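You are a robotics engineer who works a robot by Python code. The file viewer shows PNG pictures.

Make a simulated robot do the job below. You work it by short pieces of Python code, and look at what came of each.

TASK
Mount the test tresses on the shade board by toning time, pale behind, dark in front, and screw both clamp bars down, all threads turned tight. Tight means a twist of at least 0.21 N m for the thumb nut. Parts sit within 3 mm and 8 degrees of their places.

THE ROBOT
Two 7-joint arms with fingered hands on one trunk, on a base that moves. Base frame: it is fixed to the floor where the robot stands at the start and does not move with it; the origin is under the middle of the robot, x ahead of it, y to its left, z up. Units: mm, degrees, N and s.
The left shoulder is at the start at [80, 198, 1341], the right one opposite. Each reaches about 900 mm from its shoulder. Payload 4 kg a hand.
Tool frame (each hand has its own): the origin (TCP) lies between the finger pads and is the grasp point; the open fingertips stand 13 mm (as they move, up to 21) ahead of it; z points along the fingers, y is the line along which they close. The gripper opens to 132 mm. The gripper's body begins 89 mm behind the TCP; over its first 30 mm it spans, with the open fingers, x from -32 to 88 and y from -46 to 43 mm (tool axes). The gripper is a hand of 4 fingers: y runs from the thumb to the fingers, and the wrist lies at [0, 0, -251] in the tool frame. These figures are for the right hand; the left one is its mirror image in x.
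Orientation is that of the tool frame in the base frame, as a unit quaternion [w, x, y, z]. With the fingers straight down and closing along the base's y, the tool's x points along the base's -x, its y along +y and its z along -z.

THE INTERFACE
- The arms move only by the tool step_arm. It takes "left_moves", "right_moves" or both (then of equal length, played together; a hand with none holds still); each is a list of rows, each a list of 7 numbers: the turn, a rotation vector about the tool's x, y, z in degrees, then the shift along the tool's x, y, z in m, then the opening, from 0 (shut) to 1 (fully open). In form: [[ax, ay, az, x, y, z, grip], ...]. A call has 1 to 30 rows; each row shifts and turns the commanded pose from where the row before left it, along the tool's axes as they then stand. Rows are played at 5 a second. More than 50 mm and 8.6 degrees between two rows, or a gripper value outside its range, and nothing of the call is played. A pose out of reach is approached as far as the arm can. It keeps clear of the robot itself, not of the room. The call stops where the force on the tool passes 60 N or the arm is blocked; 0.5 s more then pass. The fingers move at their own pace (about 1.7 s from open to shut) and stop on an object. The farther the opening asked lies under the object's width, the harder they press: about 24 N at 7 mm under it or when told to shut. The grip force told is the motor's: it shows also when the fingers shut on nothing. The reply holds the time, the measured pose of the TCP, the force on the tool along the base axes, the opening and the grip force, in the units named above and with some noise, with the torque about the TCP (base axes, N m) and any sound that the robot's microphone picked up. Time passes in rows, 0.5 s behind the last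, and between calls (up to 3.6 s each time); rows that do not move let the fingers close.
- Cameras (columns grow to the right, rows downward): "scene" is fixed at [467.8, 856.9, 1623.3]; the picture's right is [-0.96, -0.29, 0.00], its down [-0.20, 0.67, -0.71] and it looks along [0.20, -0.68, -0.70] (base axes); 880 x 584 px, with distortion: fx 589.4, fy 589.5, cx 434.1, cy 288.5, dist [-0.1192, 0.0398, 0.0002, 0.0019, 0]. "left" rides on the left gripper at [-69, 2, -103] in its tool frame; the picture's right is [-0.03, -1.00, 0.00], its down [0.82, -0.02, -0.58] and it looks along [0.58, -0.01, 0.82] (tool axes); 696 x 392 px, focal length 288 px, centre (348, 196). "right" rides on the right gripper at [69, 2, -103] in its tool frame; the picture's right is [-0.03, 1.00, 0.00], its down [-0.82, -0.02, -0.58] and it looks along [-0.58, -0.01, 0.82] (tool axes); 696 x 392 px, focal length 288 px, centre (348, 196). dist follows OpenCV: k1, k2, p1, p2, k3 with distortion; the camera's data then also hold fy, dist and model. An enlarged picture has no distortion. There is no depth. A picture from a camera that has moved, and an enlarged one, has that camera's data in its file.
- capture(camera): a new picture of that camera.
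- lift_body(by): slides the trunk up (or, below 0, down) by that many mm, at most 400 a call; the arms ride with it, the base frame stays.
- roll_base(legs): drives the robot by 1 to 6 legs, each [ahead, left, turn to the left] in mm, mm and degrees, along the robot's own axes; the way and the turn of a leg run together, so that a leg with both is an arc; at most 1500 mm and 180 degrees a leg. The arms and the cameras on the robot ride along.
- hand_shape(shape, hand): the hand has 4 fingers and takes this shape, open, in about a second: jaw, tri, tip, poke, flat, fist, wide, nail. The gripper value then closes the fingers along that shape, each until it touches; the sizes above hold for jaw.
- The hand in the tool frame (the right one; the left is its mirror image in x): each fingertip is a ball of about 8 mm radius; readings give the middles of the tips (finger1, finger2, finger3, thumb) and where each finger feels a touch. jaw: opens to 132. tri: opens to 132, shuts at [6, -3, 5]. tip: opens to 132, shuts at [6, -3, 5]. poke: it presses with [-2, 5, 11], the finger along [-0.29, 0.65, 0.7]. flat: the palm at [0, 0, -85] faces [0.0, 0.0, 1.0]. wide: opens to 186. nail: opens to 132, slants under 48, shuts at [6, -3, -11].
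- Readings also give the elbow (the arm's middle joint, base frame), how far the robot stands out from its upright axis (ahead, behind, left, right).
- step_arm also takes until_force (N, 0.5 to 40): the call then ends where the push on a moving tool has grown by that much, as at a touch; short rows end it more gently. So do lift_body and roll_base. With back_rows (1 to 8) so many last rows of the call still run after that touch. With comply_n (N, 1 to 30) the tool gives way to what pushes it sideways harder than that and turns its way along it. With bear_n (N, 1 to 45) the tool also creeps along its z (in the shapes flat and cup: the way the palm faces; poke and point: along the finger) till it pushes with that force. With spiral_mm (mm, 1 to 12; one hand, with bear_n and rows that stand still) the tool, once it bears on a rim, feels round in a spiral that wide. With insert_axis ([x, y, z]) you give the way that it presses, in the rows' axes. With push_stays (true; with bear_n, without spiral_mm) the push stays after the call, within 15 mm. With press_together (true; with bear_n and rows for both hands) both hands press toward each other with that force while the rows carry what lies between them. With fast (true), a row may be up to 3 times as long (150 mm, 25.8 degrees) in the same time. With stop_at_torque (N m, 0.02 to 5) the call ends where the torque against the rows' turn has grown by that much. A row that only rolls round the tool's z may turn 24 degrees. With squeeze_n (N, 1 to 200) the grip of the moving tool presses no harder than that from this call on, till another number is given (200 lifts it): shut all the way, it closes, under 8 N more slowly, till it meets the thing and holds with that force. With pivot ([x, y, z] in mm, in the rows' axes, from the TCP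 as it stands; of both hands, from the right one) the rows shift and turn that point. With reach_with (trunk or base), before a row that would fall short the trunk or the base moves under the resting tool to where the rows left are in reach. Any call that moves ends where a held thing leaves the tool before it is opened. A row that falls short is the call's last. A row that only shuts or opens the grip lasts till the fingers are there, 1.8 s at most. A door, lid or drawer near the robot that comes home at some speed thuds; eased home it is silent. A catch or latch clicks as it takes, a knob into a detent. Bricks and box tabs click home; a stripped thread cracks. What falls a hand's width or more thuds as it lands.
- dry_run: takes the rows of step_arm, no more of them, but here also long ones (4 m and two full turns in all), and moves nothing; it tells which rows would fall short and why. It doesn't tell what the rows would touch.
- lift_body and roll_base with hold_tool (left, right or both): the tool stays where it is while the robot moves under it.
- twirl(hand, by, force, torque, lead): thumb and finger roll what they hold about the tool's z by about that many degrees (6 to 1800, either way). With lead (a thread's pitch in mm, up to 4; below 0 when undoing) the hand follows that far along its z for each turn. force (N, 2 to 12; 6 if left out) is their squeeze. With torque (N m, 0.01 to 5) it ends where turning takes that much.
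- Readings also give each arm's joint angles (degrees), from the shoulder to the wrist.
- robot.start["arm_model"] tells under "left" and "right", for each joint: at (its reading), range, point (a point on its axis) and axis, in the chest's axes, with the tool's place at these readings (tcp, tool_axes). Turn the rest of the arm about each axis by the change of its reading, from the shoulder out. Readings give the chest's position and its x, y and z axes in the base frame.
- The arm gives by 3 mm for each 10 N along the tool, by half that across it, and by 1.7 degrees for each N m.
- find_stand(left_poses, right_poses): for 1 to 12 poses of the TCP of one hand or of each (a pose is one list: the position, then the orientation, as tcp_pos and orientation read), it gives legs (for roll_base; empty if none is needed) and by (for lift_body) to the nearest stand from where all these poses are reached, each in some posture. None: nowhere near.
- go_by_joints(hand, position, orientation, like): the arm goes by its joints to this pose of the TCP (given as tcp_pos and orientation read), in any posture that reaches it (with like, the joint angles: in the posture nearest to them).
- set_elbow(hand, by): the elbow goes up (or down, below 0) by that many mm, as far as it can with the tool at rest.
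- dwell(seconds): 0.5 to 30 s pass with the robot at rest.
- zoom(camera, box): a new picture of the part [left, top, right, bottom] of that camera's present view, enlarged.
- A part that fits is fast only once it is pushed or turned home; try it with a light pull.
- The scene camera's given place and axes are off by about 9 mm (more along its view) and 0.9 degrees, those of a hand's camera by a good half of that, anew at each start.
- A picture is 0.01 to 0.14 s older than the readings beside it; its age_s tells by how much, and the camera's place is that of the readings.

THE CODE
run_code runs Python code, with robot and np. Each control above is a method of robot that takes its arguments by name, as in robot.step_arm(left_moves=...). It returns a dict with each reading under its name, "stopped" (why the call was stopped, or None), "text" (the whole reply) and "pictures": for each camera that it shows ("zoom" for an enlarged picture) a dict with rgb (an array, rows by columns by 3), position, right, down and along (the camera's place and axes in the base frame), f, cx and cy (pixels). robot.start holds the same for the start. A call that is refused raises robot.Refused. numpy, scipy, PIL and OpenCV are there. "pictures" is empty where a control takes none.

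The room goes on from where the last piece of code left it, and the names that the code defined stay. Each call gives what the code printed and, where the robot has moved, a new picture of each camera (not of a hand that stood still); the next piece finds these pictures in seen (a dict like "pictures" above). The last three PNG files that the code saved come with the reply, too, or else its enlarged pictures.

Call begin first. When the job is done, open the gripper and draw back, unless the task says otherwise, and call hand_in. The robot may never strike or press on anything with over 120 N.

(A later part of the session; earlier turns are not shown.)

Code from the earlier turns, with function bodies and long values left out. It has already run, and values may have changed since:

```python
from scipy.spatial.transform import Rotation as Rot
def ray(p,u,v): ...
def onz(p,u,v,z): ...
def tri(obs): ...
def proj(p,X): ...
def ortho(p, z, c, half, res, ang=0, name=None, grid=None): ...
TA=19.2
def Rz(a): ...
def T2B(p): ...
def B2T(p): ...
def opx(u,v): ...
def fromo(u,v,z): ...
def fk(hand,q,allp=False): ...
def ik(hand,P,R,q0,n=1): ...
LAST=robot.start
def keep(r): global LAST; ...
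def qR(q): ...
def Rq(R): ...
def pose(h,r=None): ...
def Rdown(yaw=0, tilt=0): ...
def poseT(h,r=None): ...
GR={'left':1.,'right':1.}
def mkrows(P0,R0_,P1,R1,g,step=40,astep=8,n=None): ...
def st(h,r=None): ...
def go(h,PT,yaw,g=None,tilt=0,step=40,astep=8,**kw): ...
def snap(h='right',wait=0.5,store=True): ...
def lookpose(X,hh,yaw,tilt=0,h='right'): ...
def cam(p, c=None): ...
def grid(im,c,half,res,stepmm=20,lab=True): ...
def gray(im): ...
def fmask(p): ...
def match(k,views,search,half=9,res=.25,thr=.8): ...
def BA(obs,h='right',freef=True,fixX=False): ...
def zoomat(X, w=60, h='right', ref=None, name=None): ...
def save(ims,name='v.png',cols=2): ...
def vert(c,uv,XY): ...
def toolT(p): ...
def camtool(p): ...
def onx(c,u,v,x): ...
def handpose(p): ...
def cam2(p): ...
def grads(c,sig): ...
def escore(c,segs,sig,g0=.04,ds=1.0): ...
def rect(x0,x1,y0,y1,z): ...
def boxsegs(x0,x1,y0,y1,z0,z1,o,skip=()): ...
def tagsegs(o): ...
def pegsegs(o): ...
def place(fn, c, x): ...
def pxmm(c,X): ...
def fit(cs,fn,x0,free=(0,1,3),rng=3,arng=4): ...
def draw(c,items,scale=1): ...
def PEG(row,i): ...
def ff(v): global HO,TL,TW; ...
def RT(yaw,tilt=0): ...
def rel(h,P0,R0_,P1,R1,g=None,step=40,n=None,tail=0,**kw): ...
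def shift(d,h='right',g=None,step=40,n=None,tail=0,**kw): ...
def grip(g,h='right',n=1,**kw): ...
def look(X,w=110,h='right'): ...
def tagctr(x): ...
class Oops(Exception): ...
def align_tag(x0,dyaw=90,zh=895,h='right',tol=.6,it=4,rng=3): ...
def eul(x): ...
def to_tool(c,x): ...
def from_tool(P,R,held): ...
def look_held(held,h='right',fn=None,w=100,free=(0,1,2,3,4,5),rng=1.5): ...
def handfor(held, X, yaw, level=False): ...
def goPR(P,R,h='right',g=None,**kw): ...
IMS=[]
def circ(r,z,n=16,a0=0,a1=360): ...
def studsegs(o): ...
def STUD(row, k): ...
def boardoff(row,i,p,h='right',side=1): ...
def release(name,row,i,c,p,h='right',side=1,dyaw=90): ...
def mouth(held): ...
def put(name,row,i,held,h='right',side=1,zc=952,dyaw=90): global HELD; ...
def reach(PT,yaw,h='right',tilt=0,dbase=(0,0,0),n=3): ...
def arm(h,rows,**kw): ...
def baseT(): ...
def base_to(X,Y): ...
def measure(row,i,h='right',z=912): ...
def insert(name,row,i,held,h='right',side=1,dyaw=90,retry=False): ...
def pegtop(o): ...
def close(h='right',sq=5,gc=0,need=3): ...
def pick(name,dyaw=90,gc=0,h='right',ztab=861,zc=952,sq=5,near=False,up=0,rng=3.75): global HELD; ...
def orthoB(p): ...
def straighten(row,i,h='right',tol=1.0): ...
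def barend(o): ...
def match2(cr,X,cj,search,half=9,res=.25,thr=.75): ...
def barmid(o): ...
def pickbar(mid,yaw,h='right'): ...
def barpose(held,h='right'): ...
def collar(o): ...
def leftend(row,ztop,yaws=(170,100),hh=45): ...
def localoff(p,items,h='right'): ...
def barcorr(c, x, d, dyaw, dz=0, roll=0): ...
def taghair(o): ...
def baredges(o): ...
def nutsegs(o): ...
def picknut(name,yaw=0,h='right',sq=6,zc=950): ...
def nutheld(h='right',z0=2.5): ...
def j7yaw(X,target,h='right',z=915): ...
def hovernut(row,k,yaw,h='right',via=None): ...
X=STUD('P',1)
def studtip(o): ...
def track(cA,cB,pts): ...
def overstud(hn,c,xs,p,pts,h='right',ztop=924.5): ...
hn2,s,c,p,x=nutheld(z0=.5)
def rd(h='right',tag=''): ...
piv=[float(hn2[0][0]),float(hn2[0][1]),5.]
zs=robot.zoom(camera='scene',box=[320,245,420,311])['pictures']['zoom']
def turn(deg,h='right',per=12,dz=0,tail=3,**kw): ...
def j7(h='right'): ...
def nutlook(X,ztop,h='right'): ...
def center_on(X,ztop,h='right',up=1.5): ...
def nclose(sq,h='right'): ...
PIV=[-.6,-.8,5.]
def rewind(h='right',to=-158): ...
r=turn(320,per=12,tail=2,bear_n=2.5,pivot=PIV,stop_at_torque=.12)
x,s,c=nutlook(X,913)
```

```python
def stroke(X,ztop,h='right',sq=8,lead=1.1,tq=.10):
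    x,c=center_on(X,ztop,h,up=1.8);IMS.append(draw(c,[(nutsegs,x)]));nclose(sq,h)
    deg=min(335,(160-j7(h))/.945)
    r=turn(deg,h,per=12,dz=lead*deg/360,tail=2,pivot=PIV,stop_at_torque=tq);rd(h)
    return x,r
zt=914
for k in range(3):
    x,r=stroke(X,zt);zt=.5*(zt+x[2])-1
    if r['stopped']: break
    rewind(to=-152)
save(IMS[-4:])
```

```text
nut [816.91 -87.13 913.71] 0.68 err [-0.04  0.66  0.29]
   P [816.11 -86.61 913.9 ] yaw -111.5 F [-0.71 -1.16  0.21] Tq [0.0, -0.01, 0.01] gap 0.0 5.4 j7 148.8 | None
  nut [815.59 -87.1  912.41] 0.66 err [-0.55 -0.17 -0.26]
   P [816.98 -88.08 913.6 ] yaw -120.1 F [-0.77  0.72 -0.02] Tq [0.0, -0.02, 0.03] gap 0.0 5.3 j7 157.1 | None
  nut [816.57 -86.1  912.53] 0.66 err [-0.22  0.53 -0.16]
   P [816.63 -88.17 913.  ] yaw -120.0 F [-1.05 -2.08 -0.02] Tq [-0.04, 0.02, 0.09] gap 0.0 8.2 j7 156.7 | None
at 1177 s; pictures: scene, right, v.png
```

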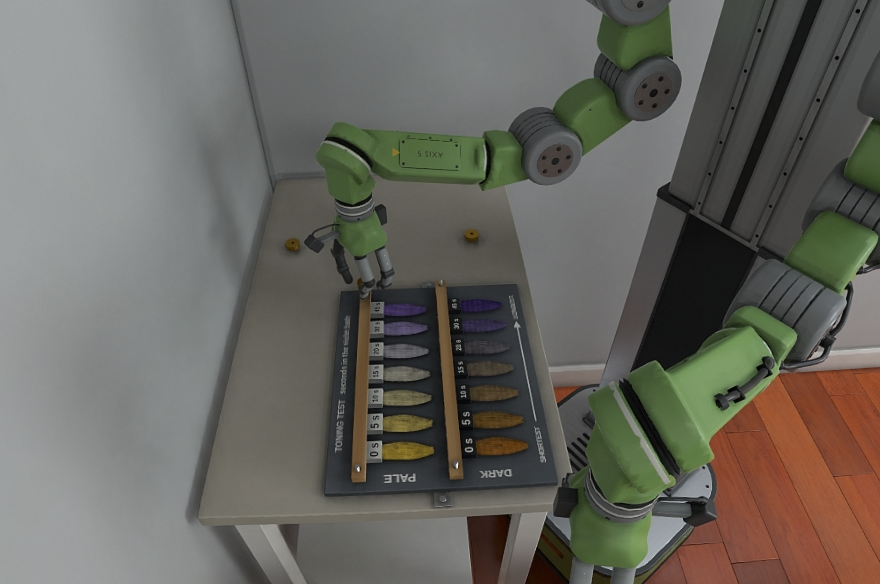

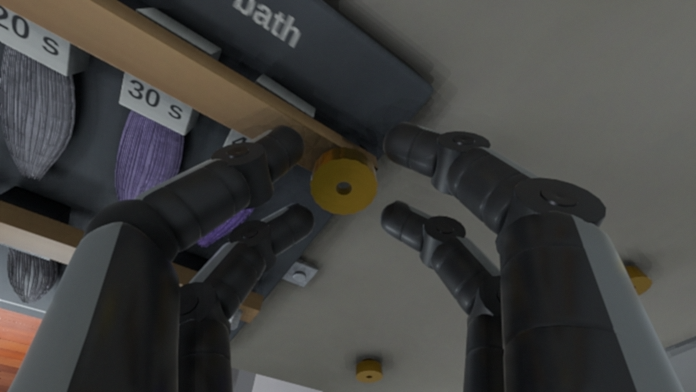

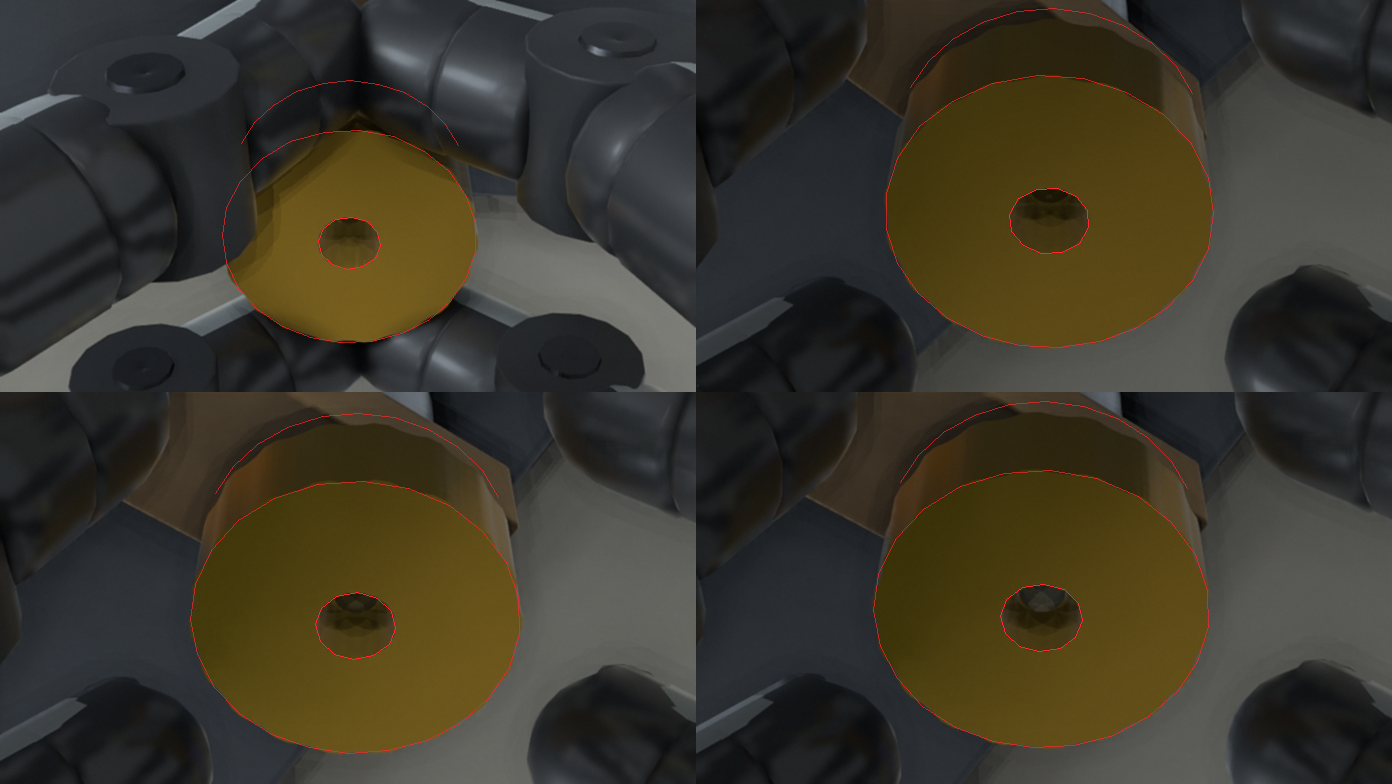

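```python
def tq(h='right',n=5):
    v=[];f=[]
    for i in range(n):
        r=keep(robot.dwell(seconds=.5));v.append(r[h+'_ft_torque']);f.append(r[h+'_wrist_force'])
    return np.mean(v,0),np.mean(f,0)
print('free',tq())
for k in range(3):
    x,r=stroke(X,zt);zt=.5*(zt+x[2])-1
    print(tq(n=3))
    if r['stopped']: break
    rewind(to=-152)
print(r['text'][-400:])
save(IMS[-2:])
```

```text
free (array([-0.01,  0.02, -0.01]), array([-0.22, -0.04, -0.34]))
  nut [817.11 -86.36 911.82] 0.66 err [ 0.51 -0.03  0.31]
   P [815.85 -87.37 911.3 ] yaw 140.3 F [ 2.62  1.74 -0.1 ] Tq [-0.01, -0.04, 0.07] gap 0.3 7.9 j7 -88.6 | stopped in row 7 (right hand): the torque grew by the amount asked; the commanded pose is now the measured one
(array([-0.01, -0.03,  0.04]), array([1.4 , 2.23, 0.13]))
of: [270.0, -90.0]
trunk travel left (down, up): [-797.0, 43.0]
robot x, y, heading: [257.7, 33.8, 54.7]
stands out: [610.0, 275.0, 298.0, 445.0]
chest position: [260.3, 34.5, 1387.0]
chest axes: [[0.5815, 0.8135, -0.0028], [-0.8135, 0.5815, 0.0003], [0.0019, 0.0021, 1.0]]
stops so far: 3
stopped in row 7 (right hand): the torque grew by the amount asked; the commanded pose is now the measured one
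at 1187 s; pictures: scene, right, v.png
```

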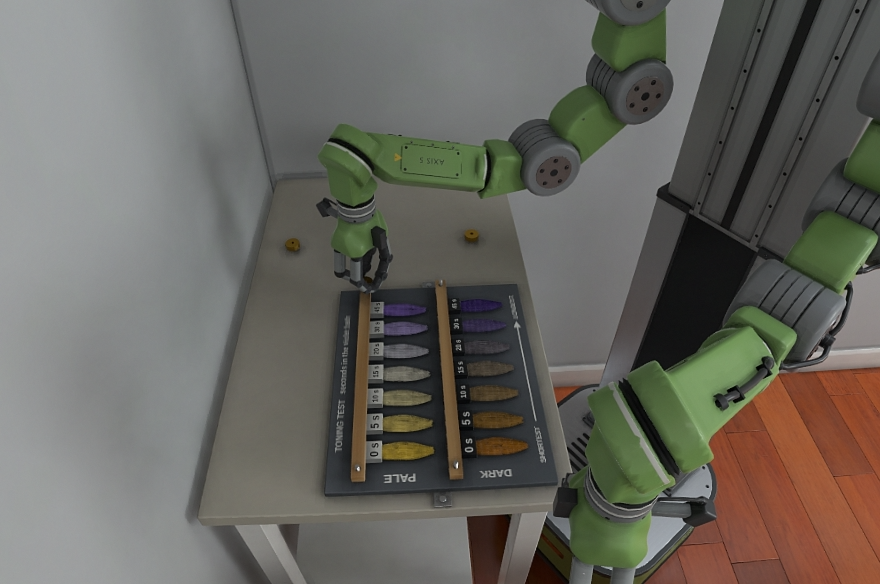

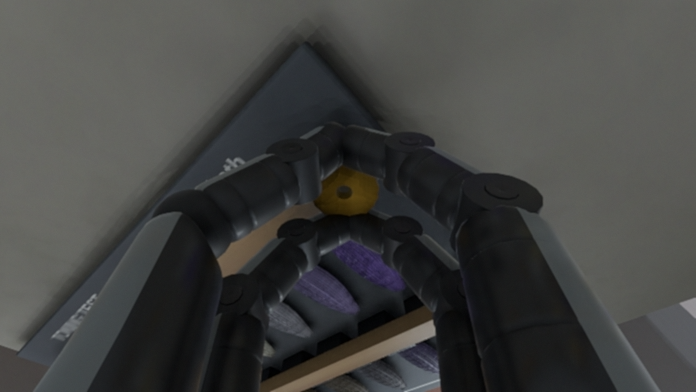

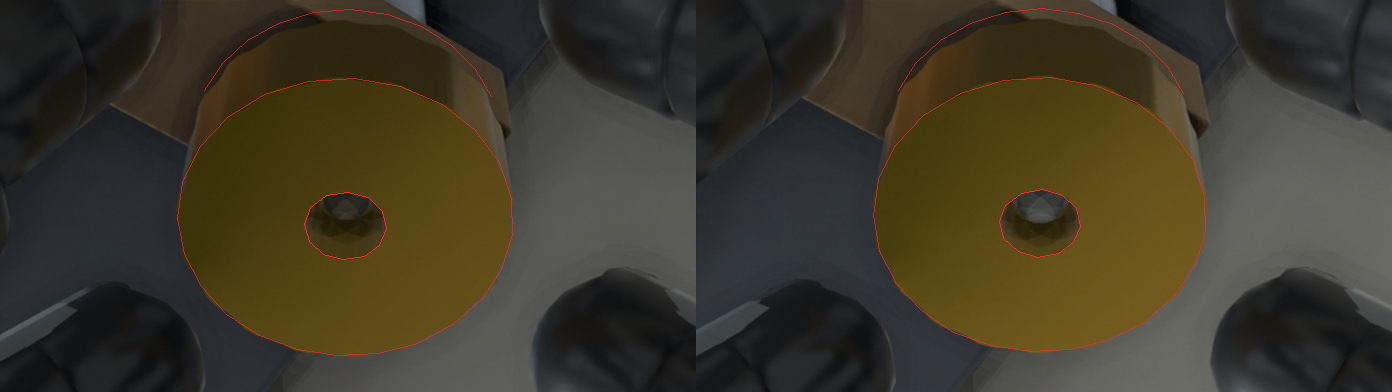

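```python
r=grip(0,n=2,squeeze_n=14);rd()
for k in range(8):
    r=turn(8,per=2,tail=2,pivot=PIV,stop_at_torque=.2);t,f=tq(n=3);print(round(poseT('right')[1][0],1),t,f,r['stopped'],LAST['right_gripper_force'])
    if t[2]>.2 or r['stopped']: break
zs=robot.zoom(camera='scene',box=[320,245,420,311])['pictures']['zoom']
hn3,s,c,p,x=nutheld(z0=1.5);print(x)
save([IMS[-1],zs],cols=1)
```

```text
P [815.53 -87.68 911.2 ] yaw 140.2 F [2.42 1.05 0.04] Tq [0.0, -0.06, 0.04] gap 0.3 13.8 j7 -88.7 | None
132.4 [-0.01 -0.06  0.07] [ 3.4   0.23 -0.03] None 13.6
124.7 [0.   0.01 0.14] [ 2.1  -1.63 -0.07] None 14.5
116.4 [ 0.04 -0.01  0.17] [ 3.57  0.8  -0.27] None 13.7
108.7 [0.02 0.04 0.19] [ 3.    0.3  -0.43] None 14.0
100.7 [-0.    0.02  0.17] [ 2.43 -0.27  0.03] None 13.9
92.3 [0.02 0.01 0.09] [2.23 0.03 0.  ] None 14.2
84.6 [-0.   -0.01  0.2 ] [ 1.1  -1.67  0.47] None 13.9
  held [-1.03 -1.23  1.51] 0.62 free [-0.94 -1.26  1.38] [0.24 1.31] 0.63 gap 0.3 14.1
[817.4  -86.29 909.72   0.     0.24   1.31]
at 1209 s; pictures: scene, right, v.png
```

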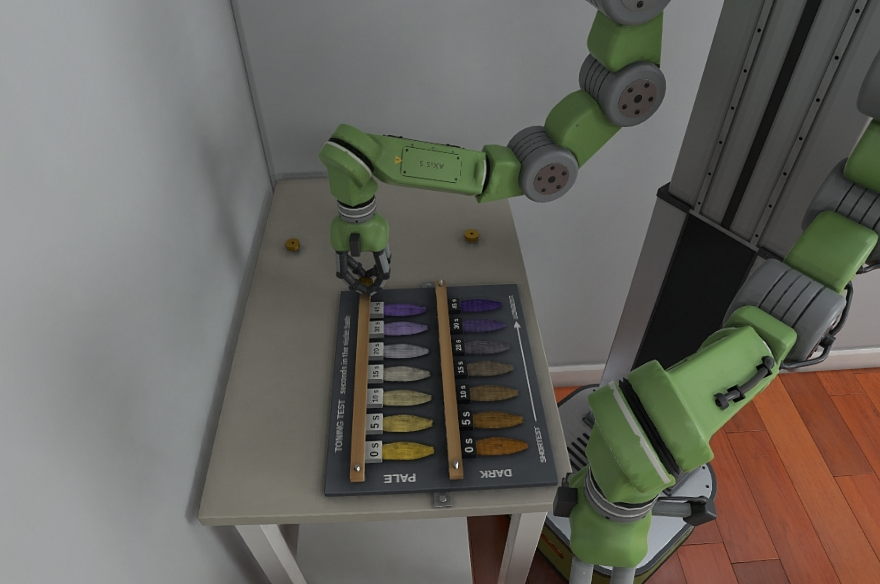

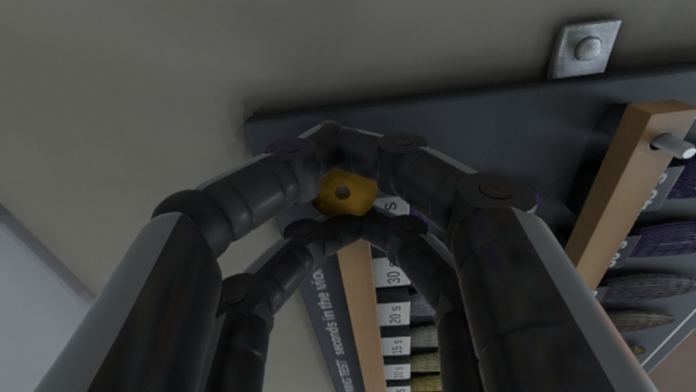

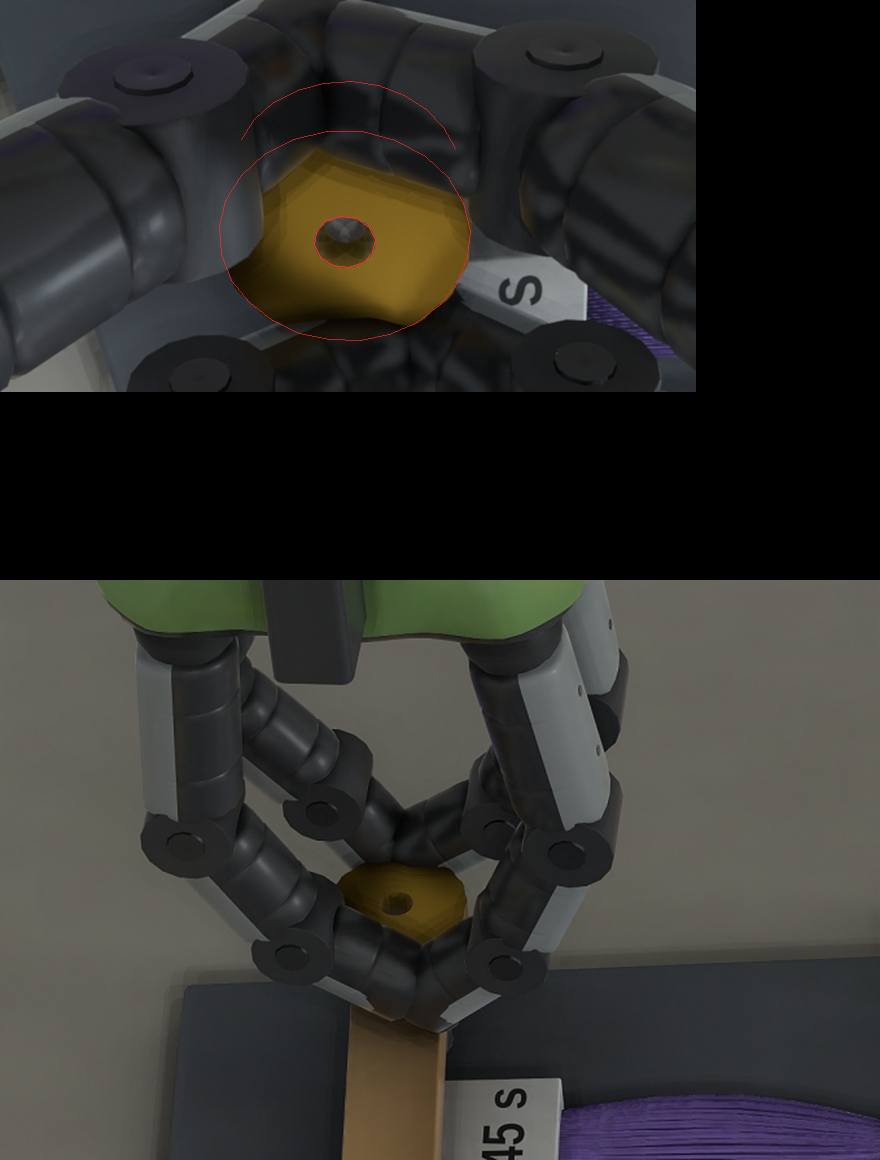

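```python
r=turn(-6,per=3,tail=1,pivot=PIV);grip(.3,n=2);shift([0,0,8])
r=go('right',[817,-112,925],90,step=10)
x,s,c=nutlook(X,910);print(x,s,c['P'])
zs=robot.zoom(camera='scene',box=[330,255,410,308])['pictures']['zoom']
r=go('right',[817,-150,930],90,tilt=0,step=15)
c2=look([817,-87,902],50)
save([draw(c,[(nutsegs,x),(studtip,[x[0],x[1],873,0])]),c2,zs])
```

```text
[816.67 -86.5  910.96   0.  ] 0.7570171453880488 [ 818.05 -112.1   923.7 ]
at 1214 s; pictures: scene, right, v.png
```

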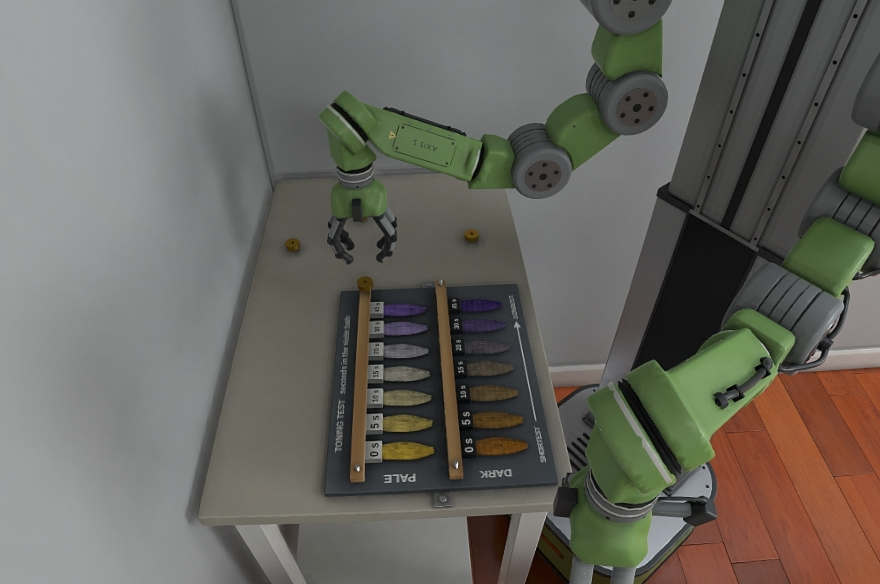

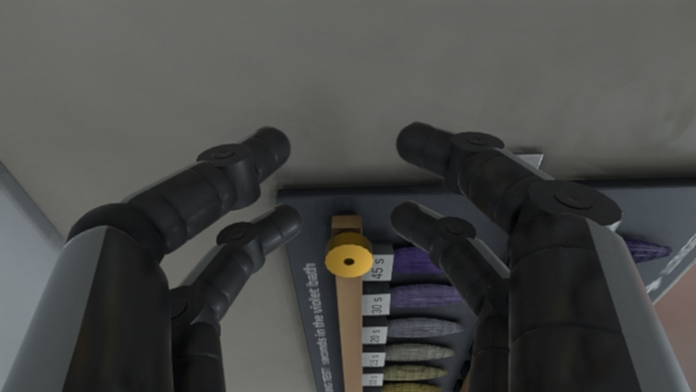

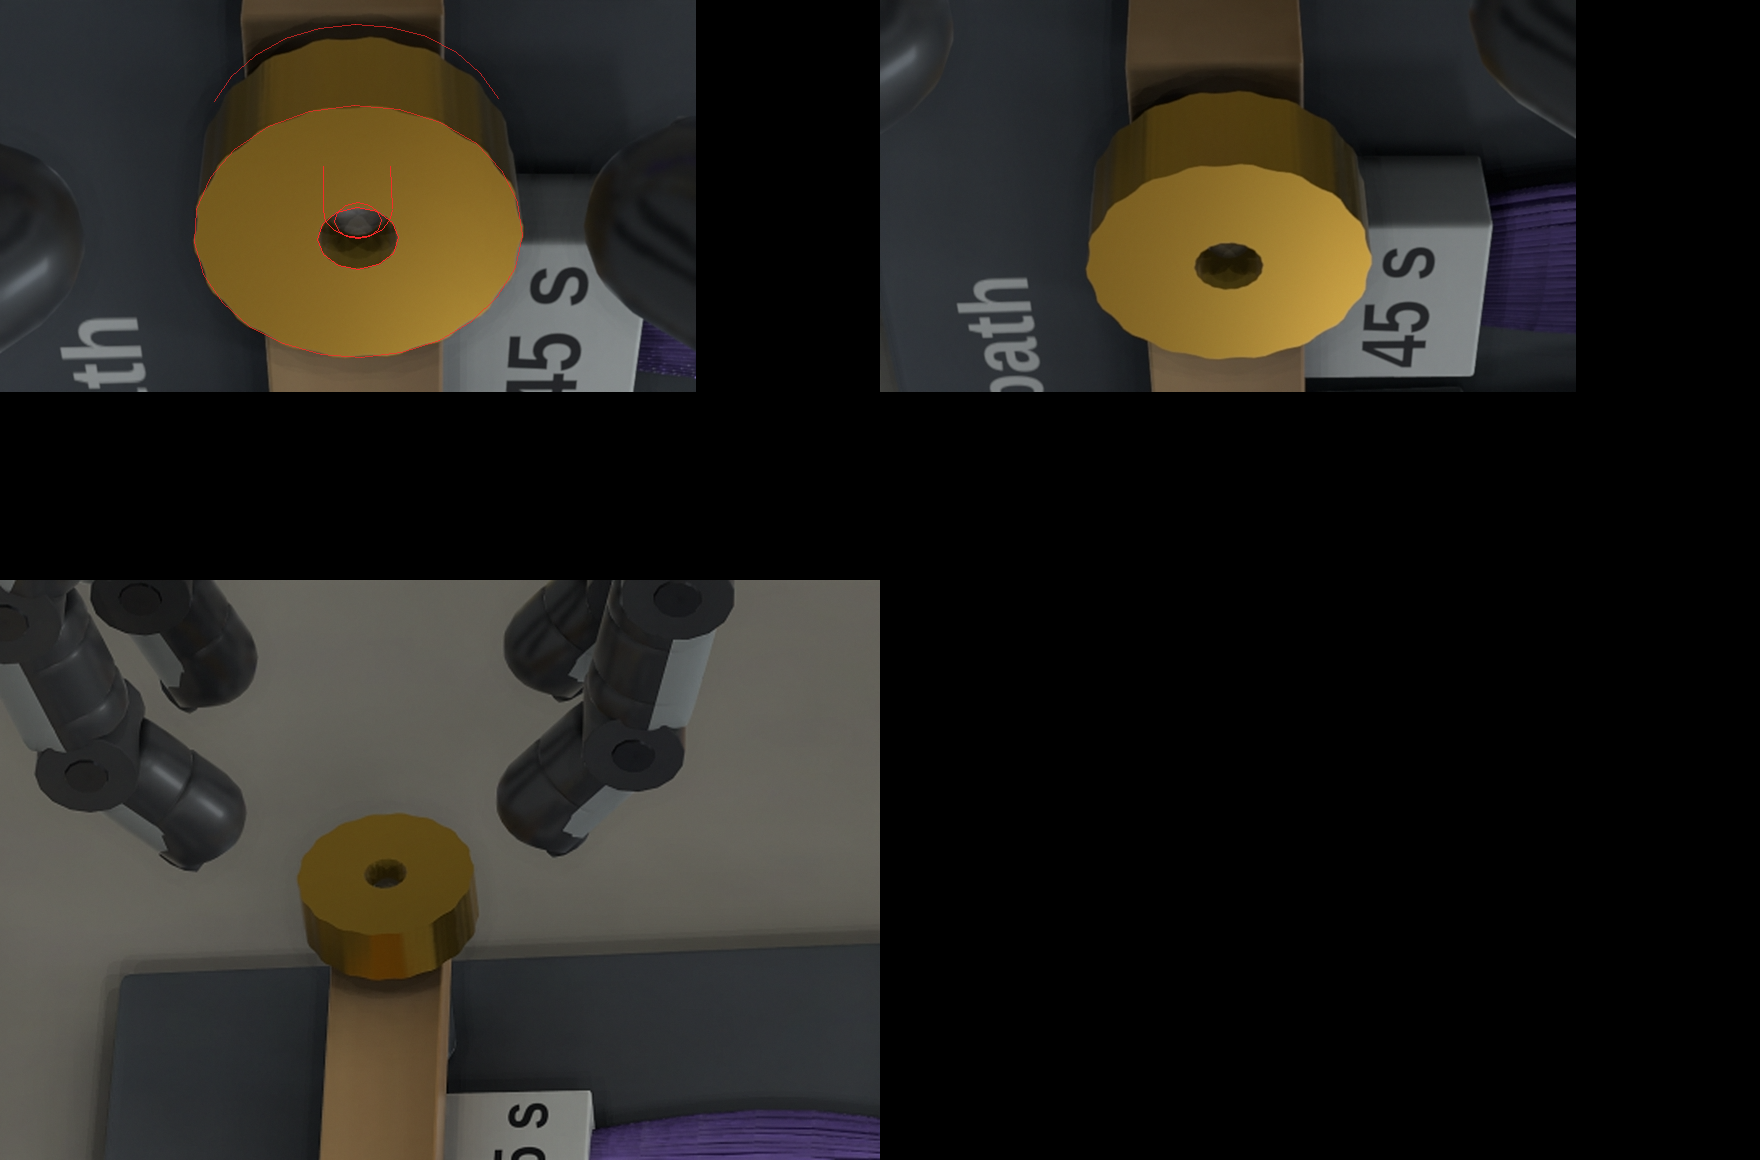

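```python
Rt=Rot.from_euler('x',42,degrees=True).as_matrix()@RT(90);print(Rt[:,2])
P0,R0_=pose('right');rows=mkrows(B2T(P0),Rz(-TA)@R0_,np.array([817,-165,925.]),Rt,1.0,20,6)
print(robot.dry_run(right_moves=rows)['text'][:400])
r=arm('right',rows);st('right');print(LAST['right_elbow'])
c=look([817,-87,900],50);print(c['position'])
def boss(o): return circ(14,-10,16)+circ(7,-14,12)+circ(14,0,16)
save([c,draw(c,[(boss,[816.7,-86.5,911,0]),(barend,[817,-86.7,897,-90])])])
```

```text
[ 0.    0.67 -0.74]
every row is in reach
right fingertips at the last pose, as now bent (base frame): [[804.0, 95.0, 909.0], [796.0, 120.0, 933.0], [848.0, 138.0, 933.0], [857.0, 113.0, 909.0]]
right T [ 817.59 -165.69  924.9 ] ypr [90.13 -0.21 41.72] F [-0.19  0.07 -0.7 ] gap 131.3 gf 0.0 q [58.6, -3.5, 35.5, 70.2, 158.8, 152.1, -73.2]
[574.3, -25.7, 1083.0]
[ 817.13 -276.53  952.87]
at 1217 s; pictures: scene, right, v.png
```

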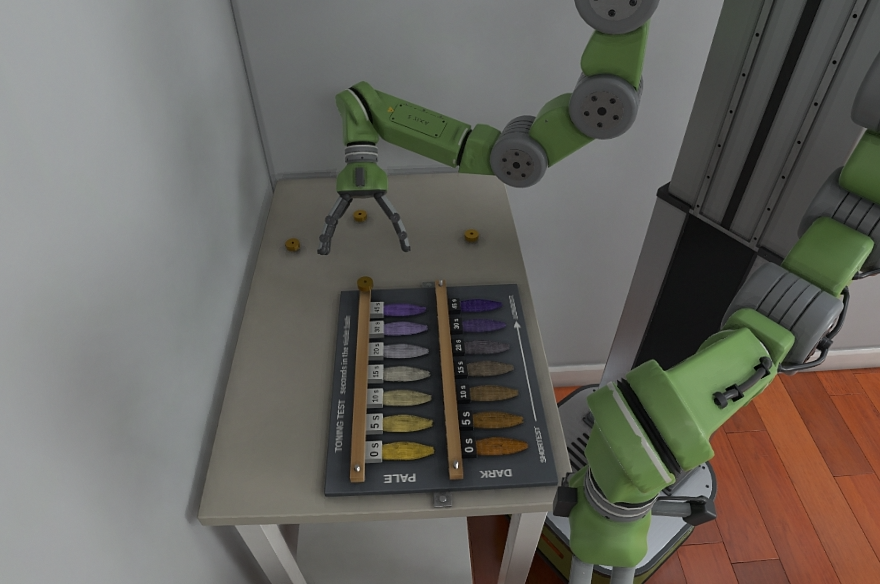

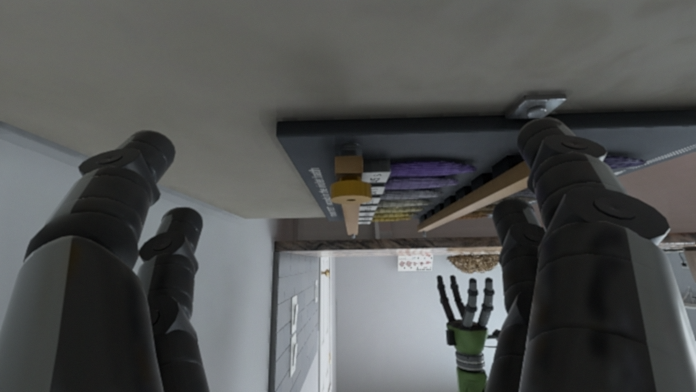

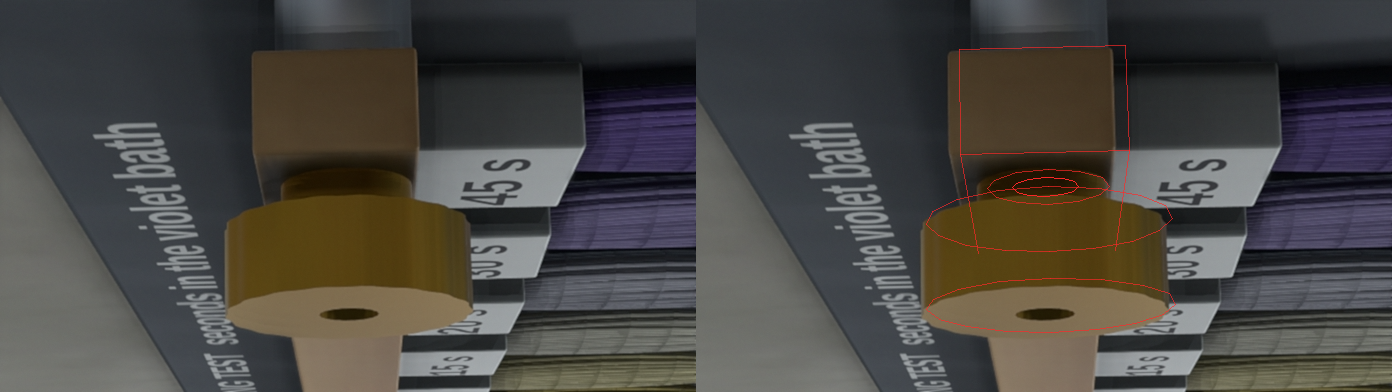

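```python
r=goPR([830,-200,950],RT(60),g=.22,step=20)
def nutsegs(o):
    a=np.degrees(np.arctan2(o[1],o[0]))
    return circ(13.85,0,24)+circ(3.4,0,12)*4+circ(13.85,-10,10,a-65,a+65)
NH=13.
hn,s,c,p,x=picknut('N1',yaw=0)
shift([0,0,50],step=10);goPR([900,-100,950],RT(60),step=25)
hn,c,xs,p=hovernut('P',0,180,via=120);st('right')
cA,cB,N=overstud(hn,c,xs,p,[(849,215,873),(849,195,873),(849,175,873)],ztop=926)
save(IMS[-2:]+[cB])
```

```text
nut [ 970.9  -243.38] 0.76 err [-1.99 -2.68]
  nut [ 970.31 -243.83] 0.75 err [ 0.5  -0.16]
  touch z 874.6
  gap 0.0 5.5 [[18.2, 8.0, 4.8], [-17.0, 7.2, 5.2], [-18.4, -9.3, 5.3], [18.8, -5.8, 4.5]] [None, [-13.0, 4.3, 5.3], [-14.1, -5.7, 5.3], [14.6, -2.5, 4.9]]
  held [-2.61 -0.64  2.5 ] 0.56 free [-1.62 -0.62  1.26] [-4.57 -0.84] 0.68 gap 0.0 6.5
  held [-1.1  -0.63  0.49] 0.72 free [-0.44 -0.66 -0.37] [2.26 0.79] 0.76 gap 0.0 5.8
  stud [-0.49  1.98] 0.81
right T [788.6  264.04 927.6 ] ypr [-179.97   -0.23   -0.04] F [-0.35 -0.41 -0.6 ] gap 0.0 gf 5.8 q [-15.7, 31.1, 26.2, 43.1, 136.2, 124.4, -82.6]
  over: err [2.43 0.27] off [[2.2, 0.79]] ztop 925.2
  over: err [-2.96 -0.56] off [] ztop 925.0
  over: err [2.57 0.28] off [[2.75, 0.33]] ztop 925.4
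  over: err [1.05 0.49] off [[3.1, 1.48]] ztop 924.4
at 1247 s; pictures: scene, right, v.png
```

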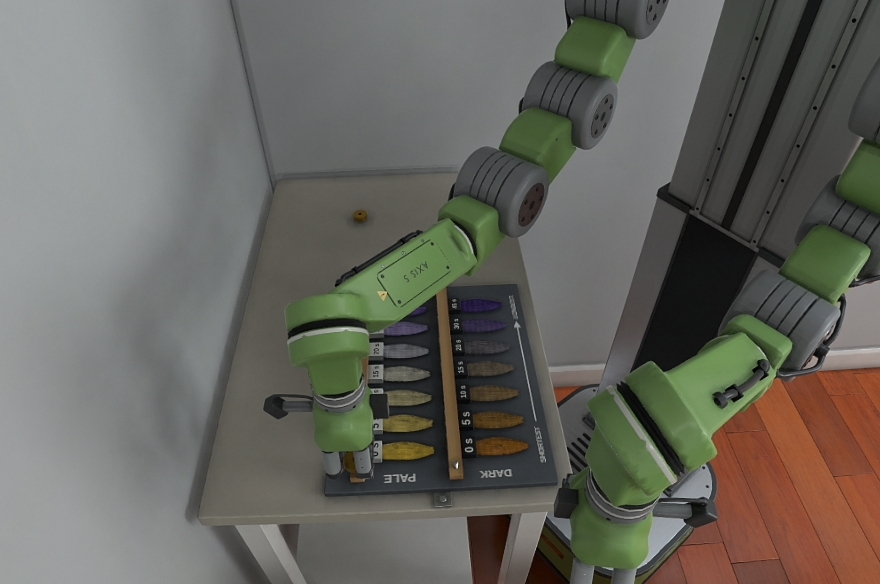

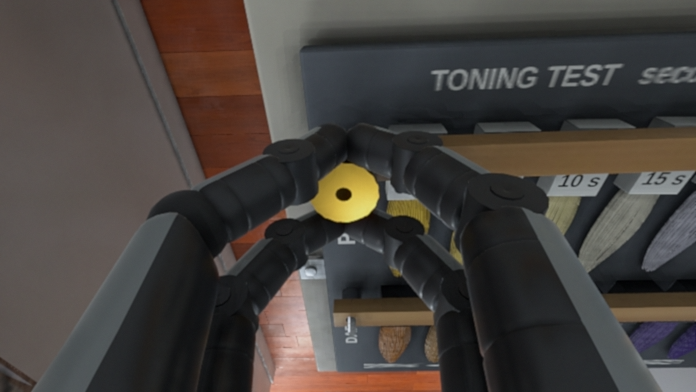

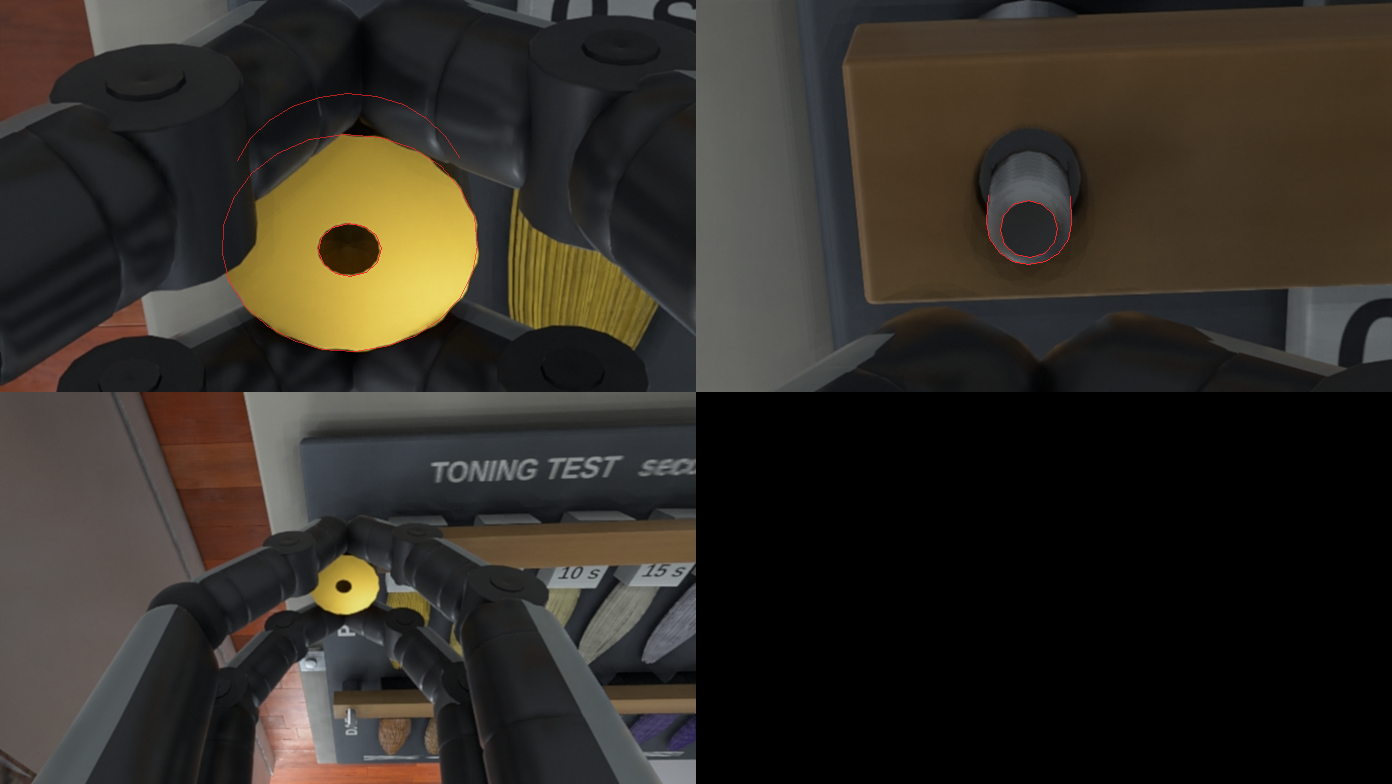

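```python
def track(cA,cB,pts):
    d=[]
    for Xp in pts:
        Xp=np.array(Xp,float);u=proj(cA,Xp)
        if not(16<u[0]<680 and 16<u[1]<376): continue
        uv=match2(cA,Xp,cB,4,half=6)
        if uv is not None: d.append((onz(cB,*uv,Xp[2])-Xp)[:2])
    return np.array(d)
def hovernut(row,k,yaw,h='right',via=None,zh=958,o=17):
    X=STUD(row,k);R=RT(yaw);P0=B2T(pose(h)[0])
    if P0[2]<940: shift([0,0,945-P0[2]],h,step=10)
    off=-R[:,0]*o*(1 if h=='right' else -1)
    if via is not None: goPR([*(P0[:2]+X[:2])/2,zh],RT(via),h,step=25)
    goPR([X[0]+off[0],X[1]+off[1],zh],R,h,step=25)
    hn,s,c,p,x=nutheld(h,z0=0)
    cs=cam2(zoomat(X+[0,0,32],50,h,ref=p));xs,ss=fit(cs,studtip,[*X,0],free=(0,1),rng=2.25);print('  stud',xs[:2]-X[:2],round(ss,2));IMS.append(draw(cs,[(studtip,xs)]))
    if ss<.6 or s<.45: save(IMS[-2:]);raise Oops('fit')
    return hn,c,xs,p
hn,c,xs,p=hovernut('P',0,180)
cA,cB,N=overstud(hn,c,xs,p,[(848.5,215,873),(848.5,200,873),(848.5,185,873)],ztop=926)
save([IMS[-1],cA,cB])
```

```text
held [-0.78 -0.65  0.  ] 0.72 free [-0.12 -0.7  -0.82] [ 2.52 -0.43] 0.77 gap 0.0 6.2
  stud [2.8  2.59] 0.54
Traceback (most recent call last):
  File "code94", line 20, in <module>
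    hn,c,xs,p=hovernut('P',0,180)
              ~~~~~~~~^^^^^^^^^^^
  File "code94", line 18, in hovernut
    if ss<.6 or s<.45: save(IMS[-2:]);raise Oops('fit')
                                      ^^^^^^^^^^^^^^^^^
Oops: fit
at 1250 s; pictures: scene, right, v.png
```

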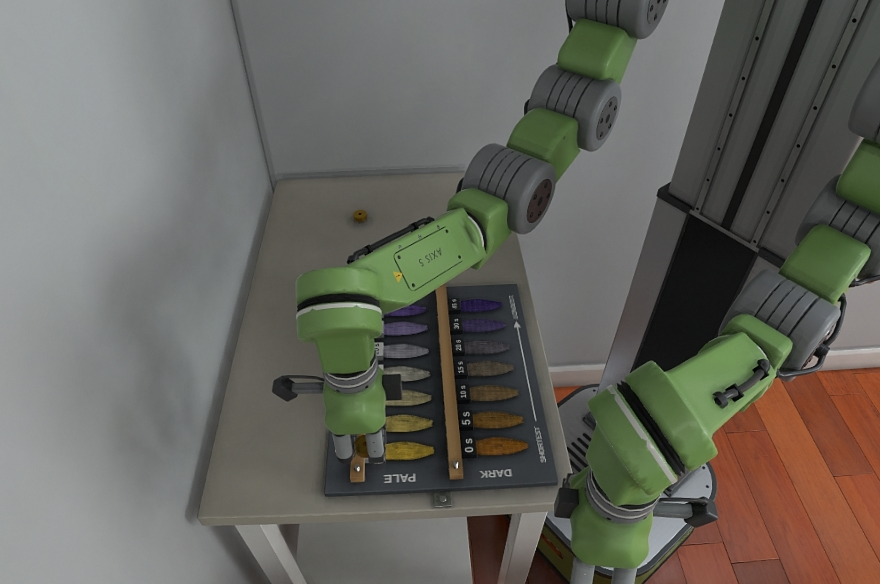

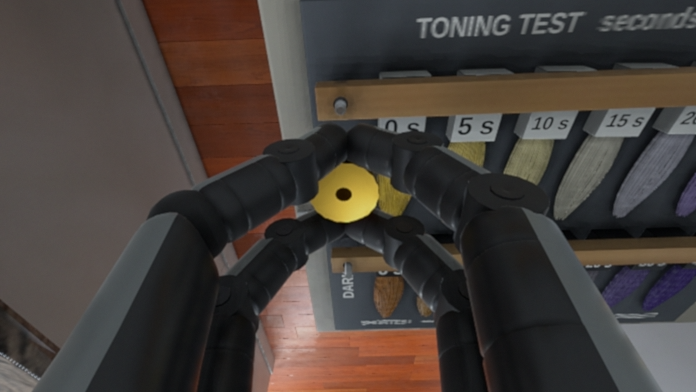

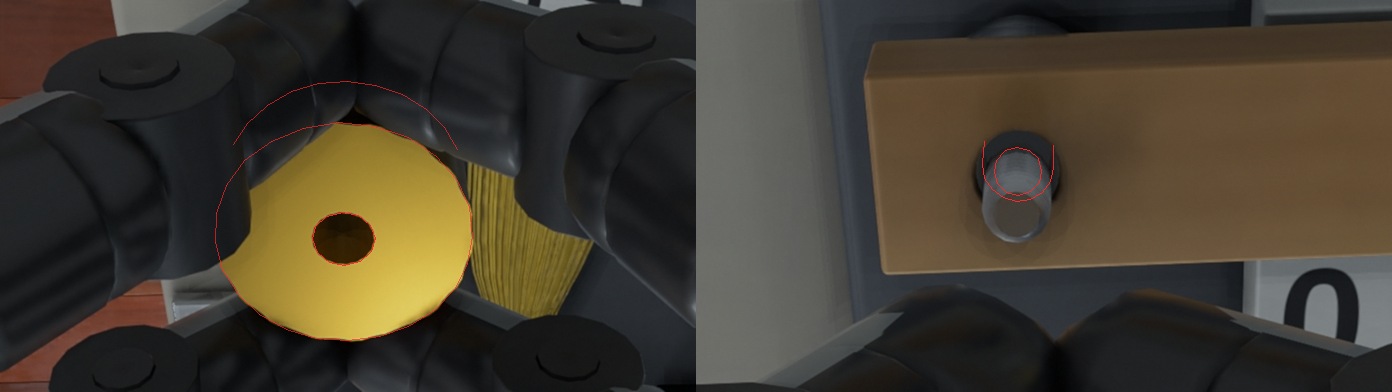

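```python
def fitstud(cs,X):
    return max([fit(cs,studtip,[X[0]+a,X[1]+b,X[2],0],free=(0,1),rng=.75) for a in(-2,0,2) for b in(-2,0,2)],key=lambda a:a[1])
def hovernut(row,k,yaw,h='right',via=None,zh=958,o=17,move=True):
    X=STUD(row,k);R=RT(yaw);P0=B2T(pose(h)[0])
    if move:
        if P0[2]<940: shift([0,0,945-P0[2]],h,step=10)
        off=-R[:,0]*o*(1 if h=='right' else -1)
        if via is not None: goPR([*(P0[:2]+X[:2])/2,zh],RT(via),h,step=25)
        goPR([X[0]+off[0],X[1]+off[1],zh],R,h,step=25)
    hn,s,c,p,x=nutheld(h,z0=0)
    cs=cam2(zoomat(X+[0,0,32],50,h,ref=p));xs,ss=fitstud(cs,X);print('  stud',xs[:2]-X[:2],round(ss,2));IMS.append(draw(cs,[(studtip,xs)]))
    if ss<.6 or s<.45: save(IMS[-2:]);raise Oops('fit')
    return hn,c,xs,p
hn,c,xs,p=hovernut('P',0,180,move=False)
cA,cB,N=overstud(hn,c,xs,p,[(848.5,215,873),(848.5,200,873),(848.5,185,873)],ztop=926.5)
save([IMS[-1],cB])
```

```text
held [-0.78 -0.64  0.  ] 0.72 free [-0.19 -0.7  -0.7 ] [ 2.63 -0.46] 0.77 gap 0.0 6.1
  stud [-0.86  2.9 ] 0.72
  over: err [0.9 0.1] off [[0.88, -1.14], [0.9, -1.1], [0.85, -1.08]] ztop 926.7
  over: err [-0.63  0.36] off [[-0.61, -0.26], [-0.62, -0.19], [-0.67, -0.16]] ztop 925.6
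  over: err [ 0.5  -0.35] off [[0.42, -0.6], [0.43, -0.59], [0.37, -0.59]] ztop 925.8
at 1254 s; pictures: scene, right, v.png
```

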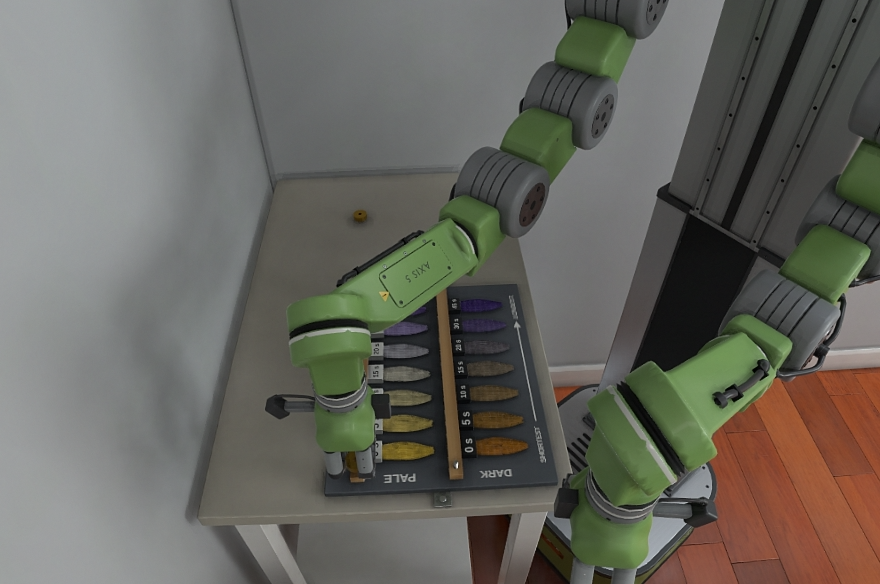

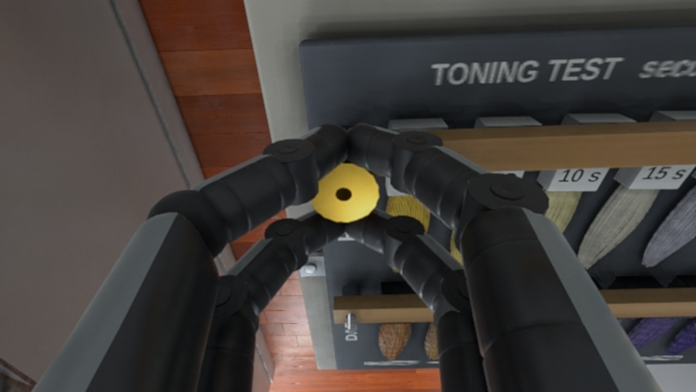

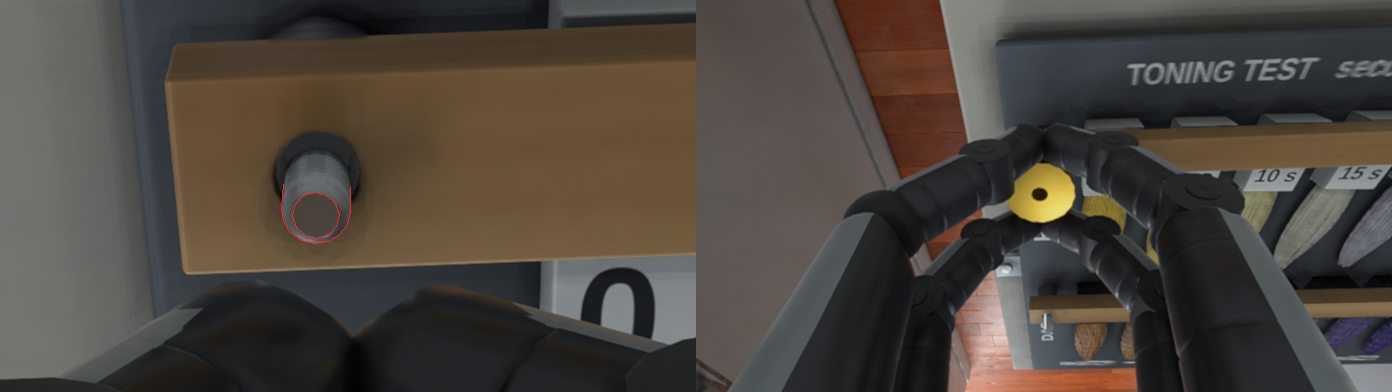

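```python
def startnut(hn,h='right'):
    r=shift([0,0,-14],h,step=.6,until_force=2.5);rd(h,'touch')
    r=arm(h,[[0,0,0,0,0,0,0]]*6,bear_n=3);rd(h,'bear')
    piv=[float(hn[0][0]),float(hn[0][1]),5.]
    while j7(h)<140:
        d=min(88,(158-j7(h))/.95)
        r=turn(d,h,per=8,tail=3,bear_n=3,pivot=piv,stop_at_torque=.12);rd(h,'turn')
        if r['stopped'] or B2T(pose(h)[0])[2]<911.5: break
    hn3,s,c,p,x=nutheld(h,z0=0);print('  nut',x);return x
x=startnut(hn);save(IMS[-1:])
```

```text
touch P [815.23 261.76 913.5 ] yaw 179.9 F [-0.61 -0.53 -0.1 ] Tq [0.0, 0.02, 0.01] gap 0.0 5.6 j7 -80.7 | stopped in row 20 (right hand): the force on the tool changed by as much as was asked; the commanded pose now lies on the row's line, as far along as the tool got
  bear P [815.17 261.89 913.1 ] yaw 179.8 F [-0.93 -1.46  2.4 ] Tq [0.02, -0.02, 0.0] gap 0.0 6.5 j7 -80.5 | None
  turn P [815.21 262.3  913.  ] yaw 92.0 F [ 0.9  -1.35  2.27] Tq [-0.02, -0.03, 0.12] gap 0.0 5.6 j7 6.1 | stopped in row 13 (right hand): the torque grew by the amount asked; the commanded pose is now the measured one
  held [-1.01 -0.29 -0.  ] 0.74 free [-0.44 -0.3  -0.83] [0.24 0.45] 0.74 gap 0.0 6.2
  nut [816.05 264.14 914.69   0.     0.24   0.45]
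at 1263 s; pictures: scene, right, v.png
```

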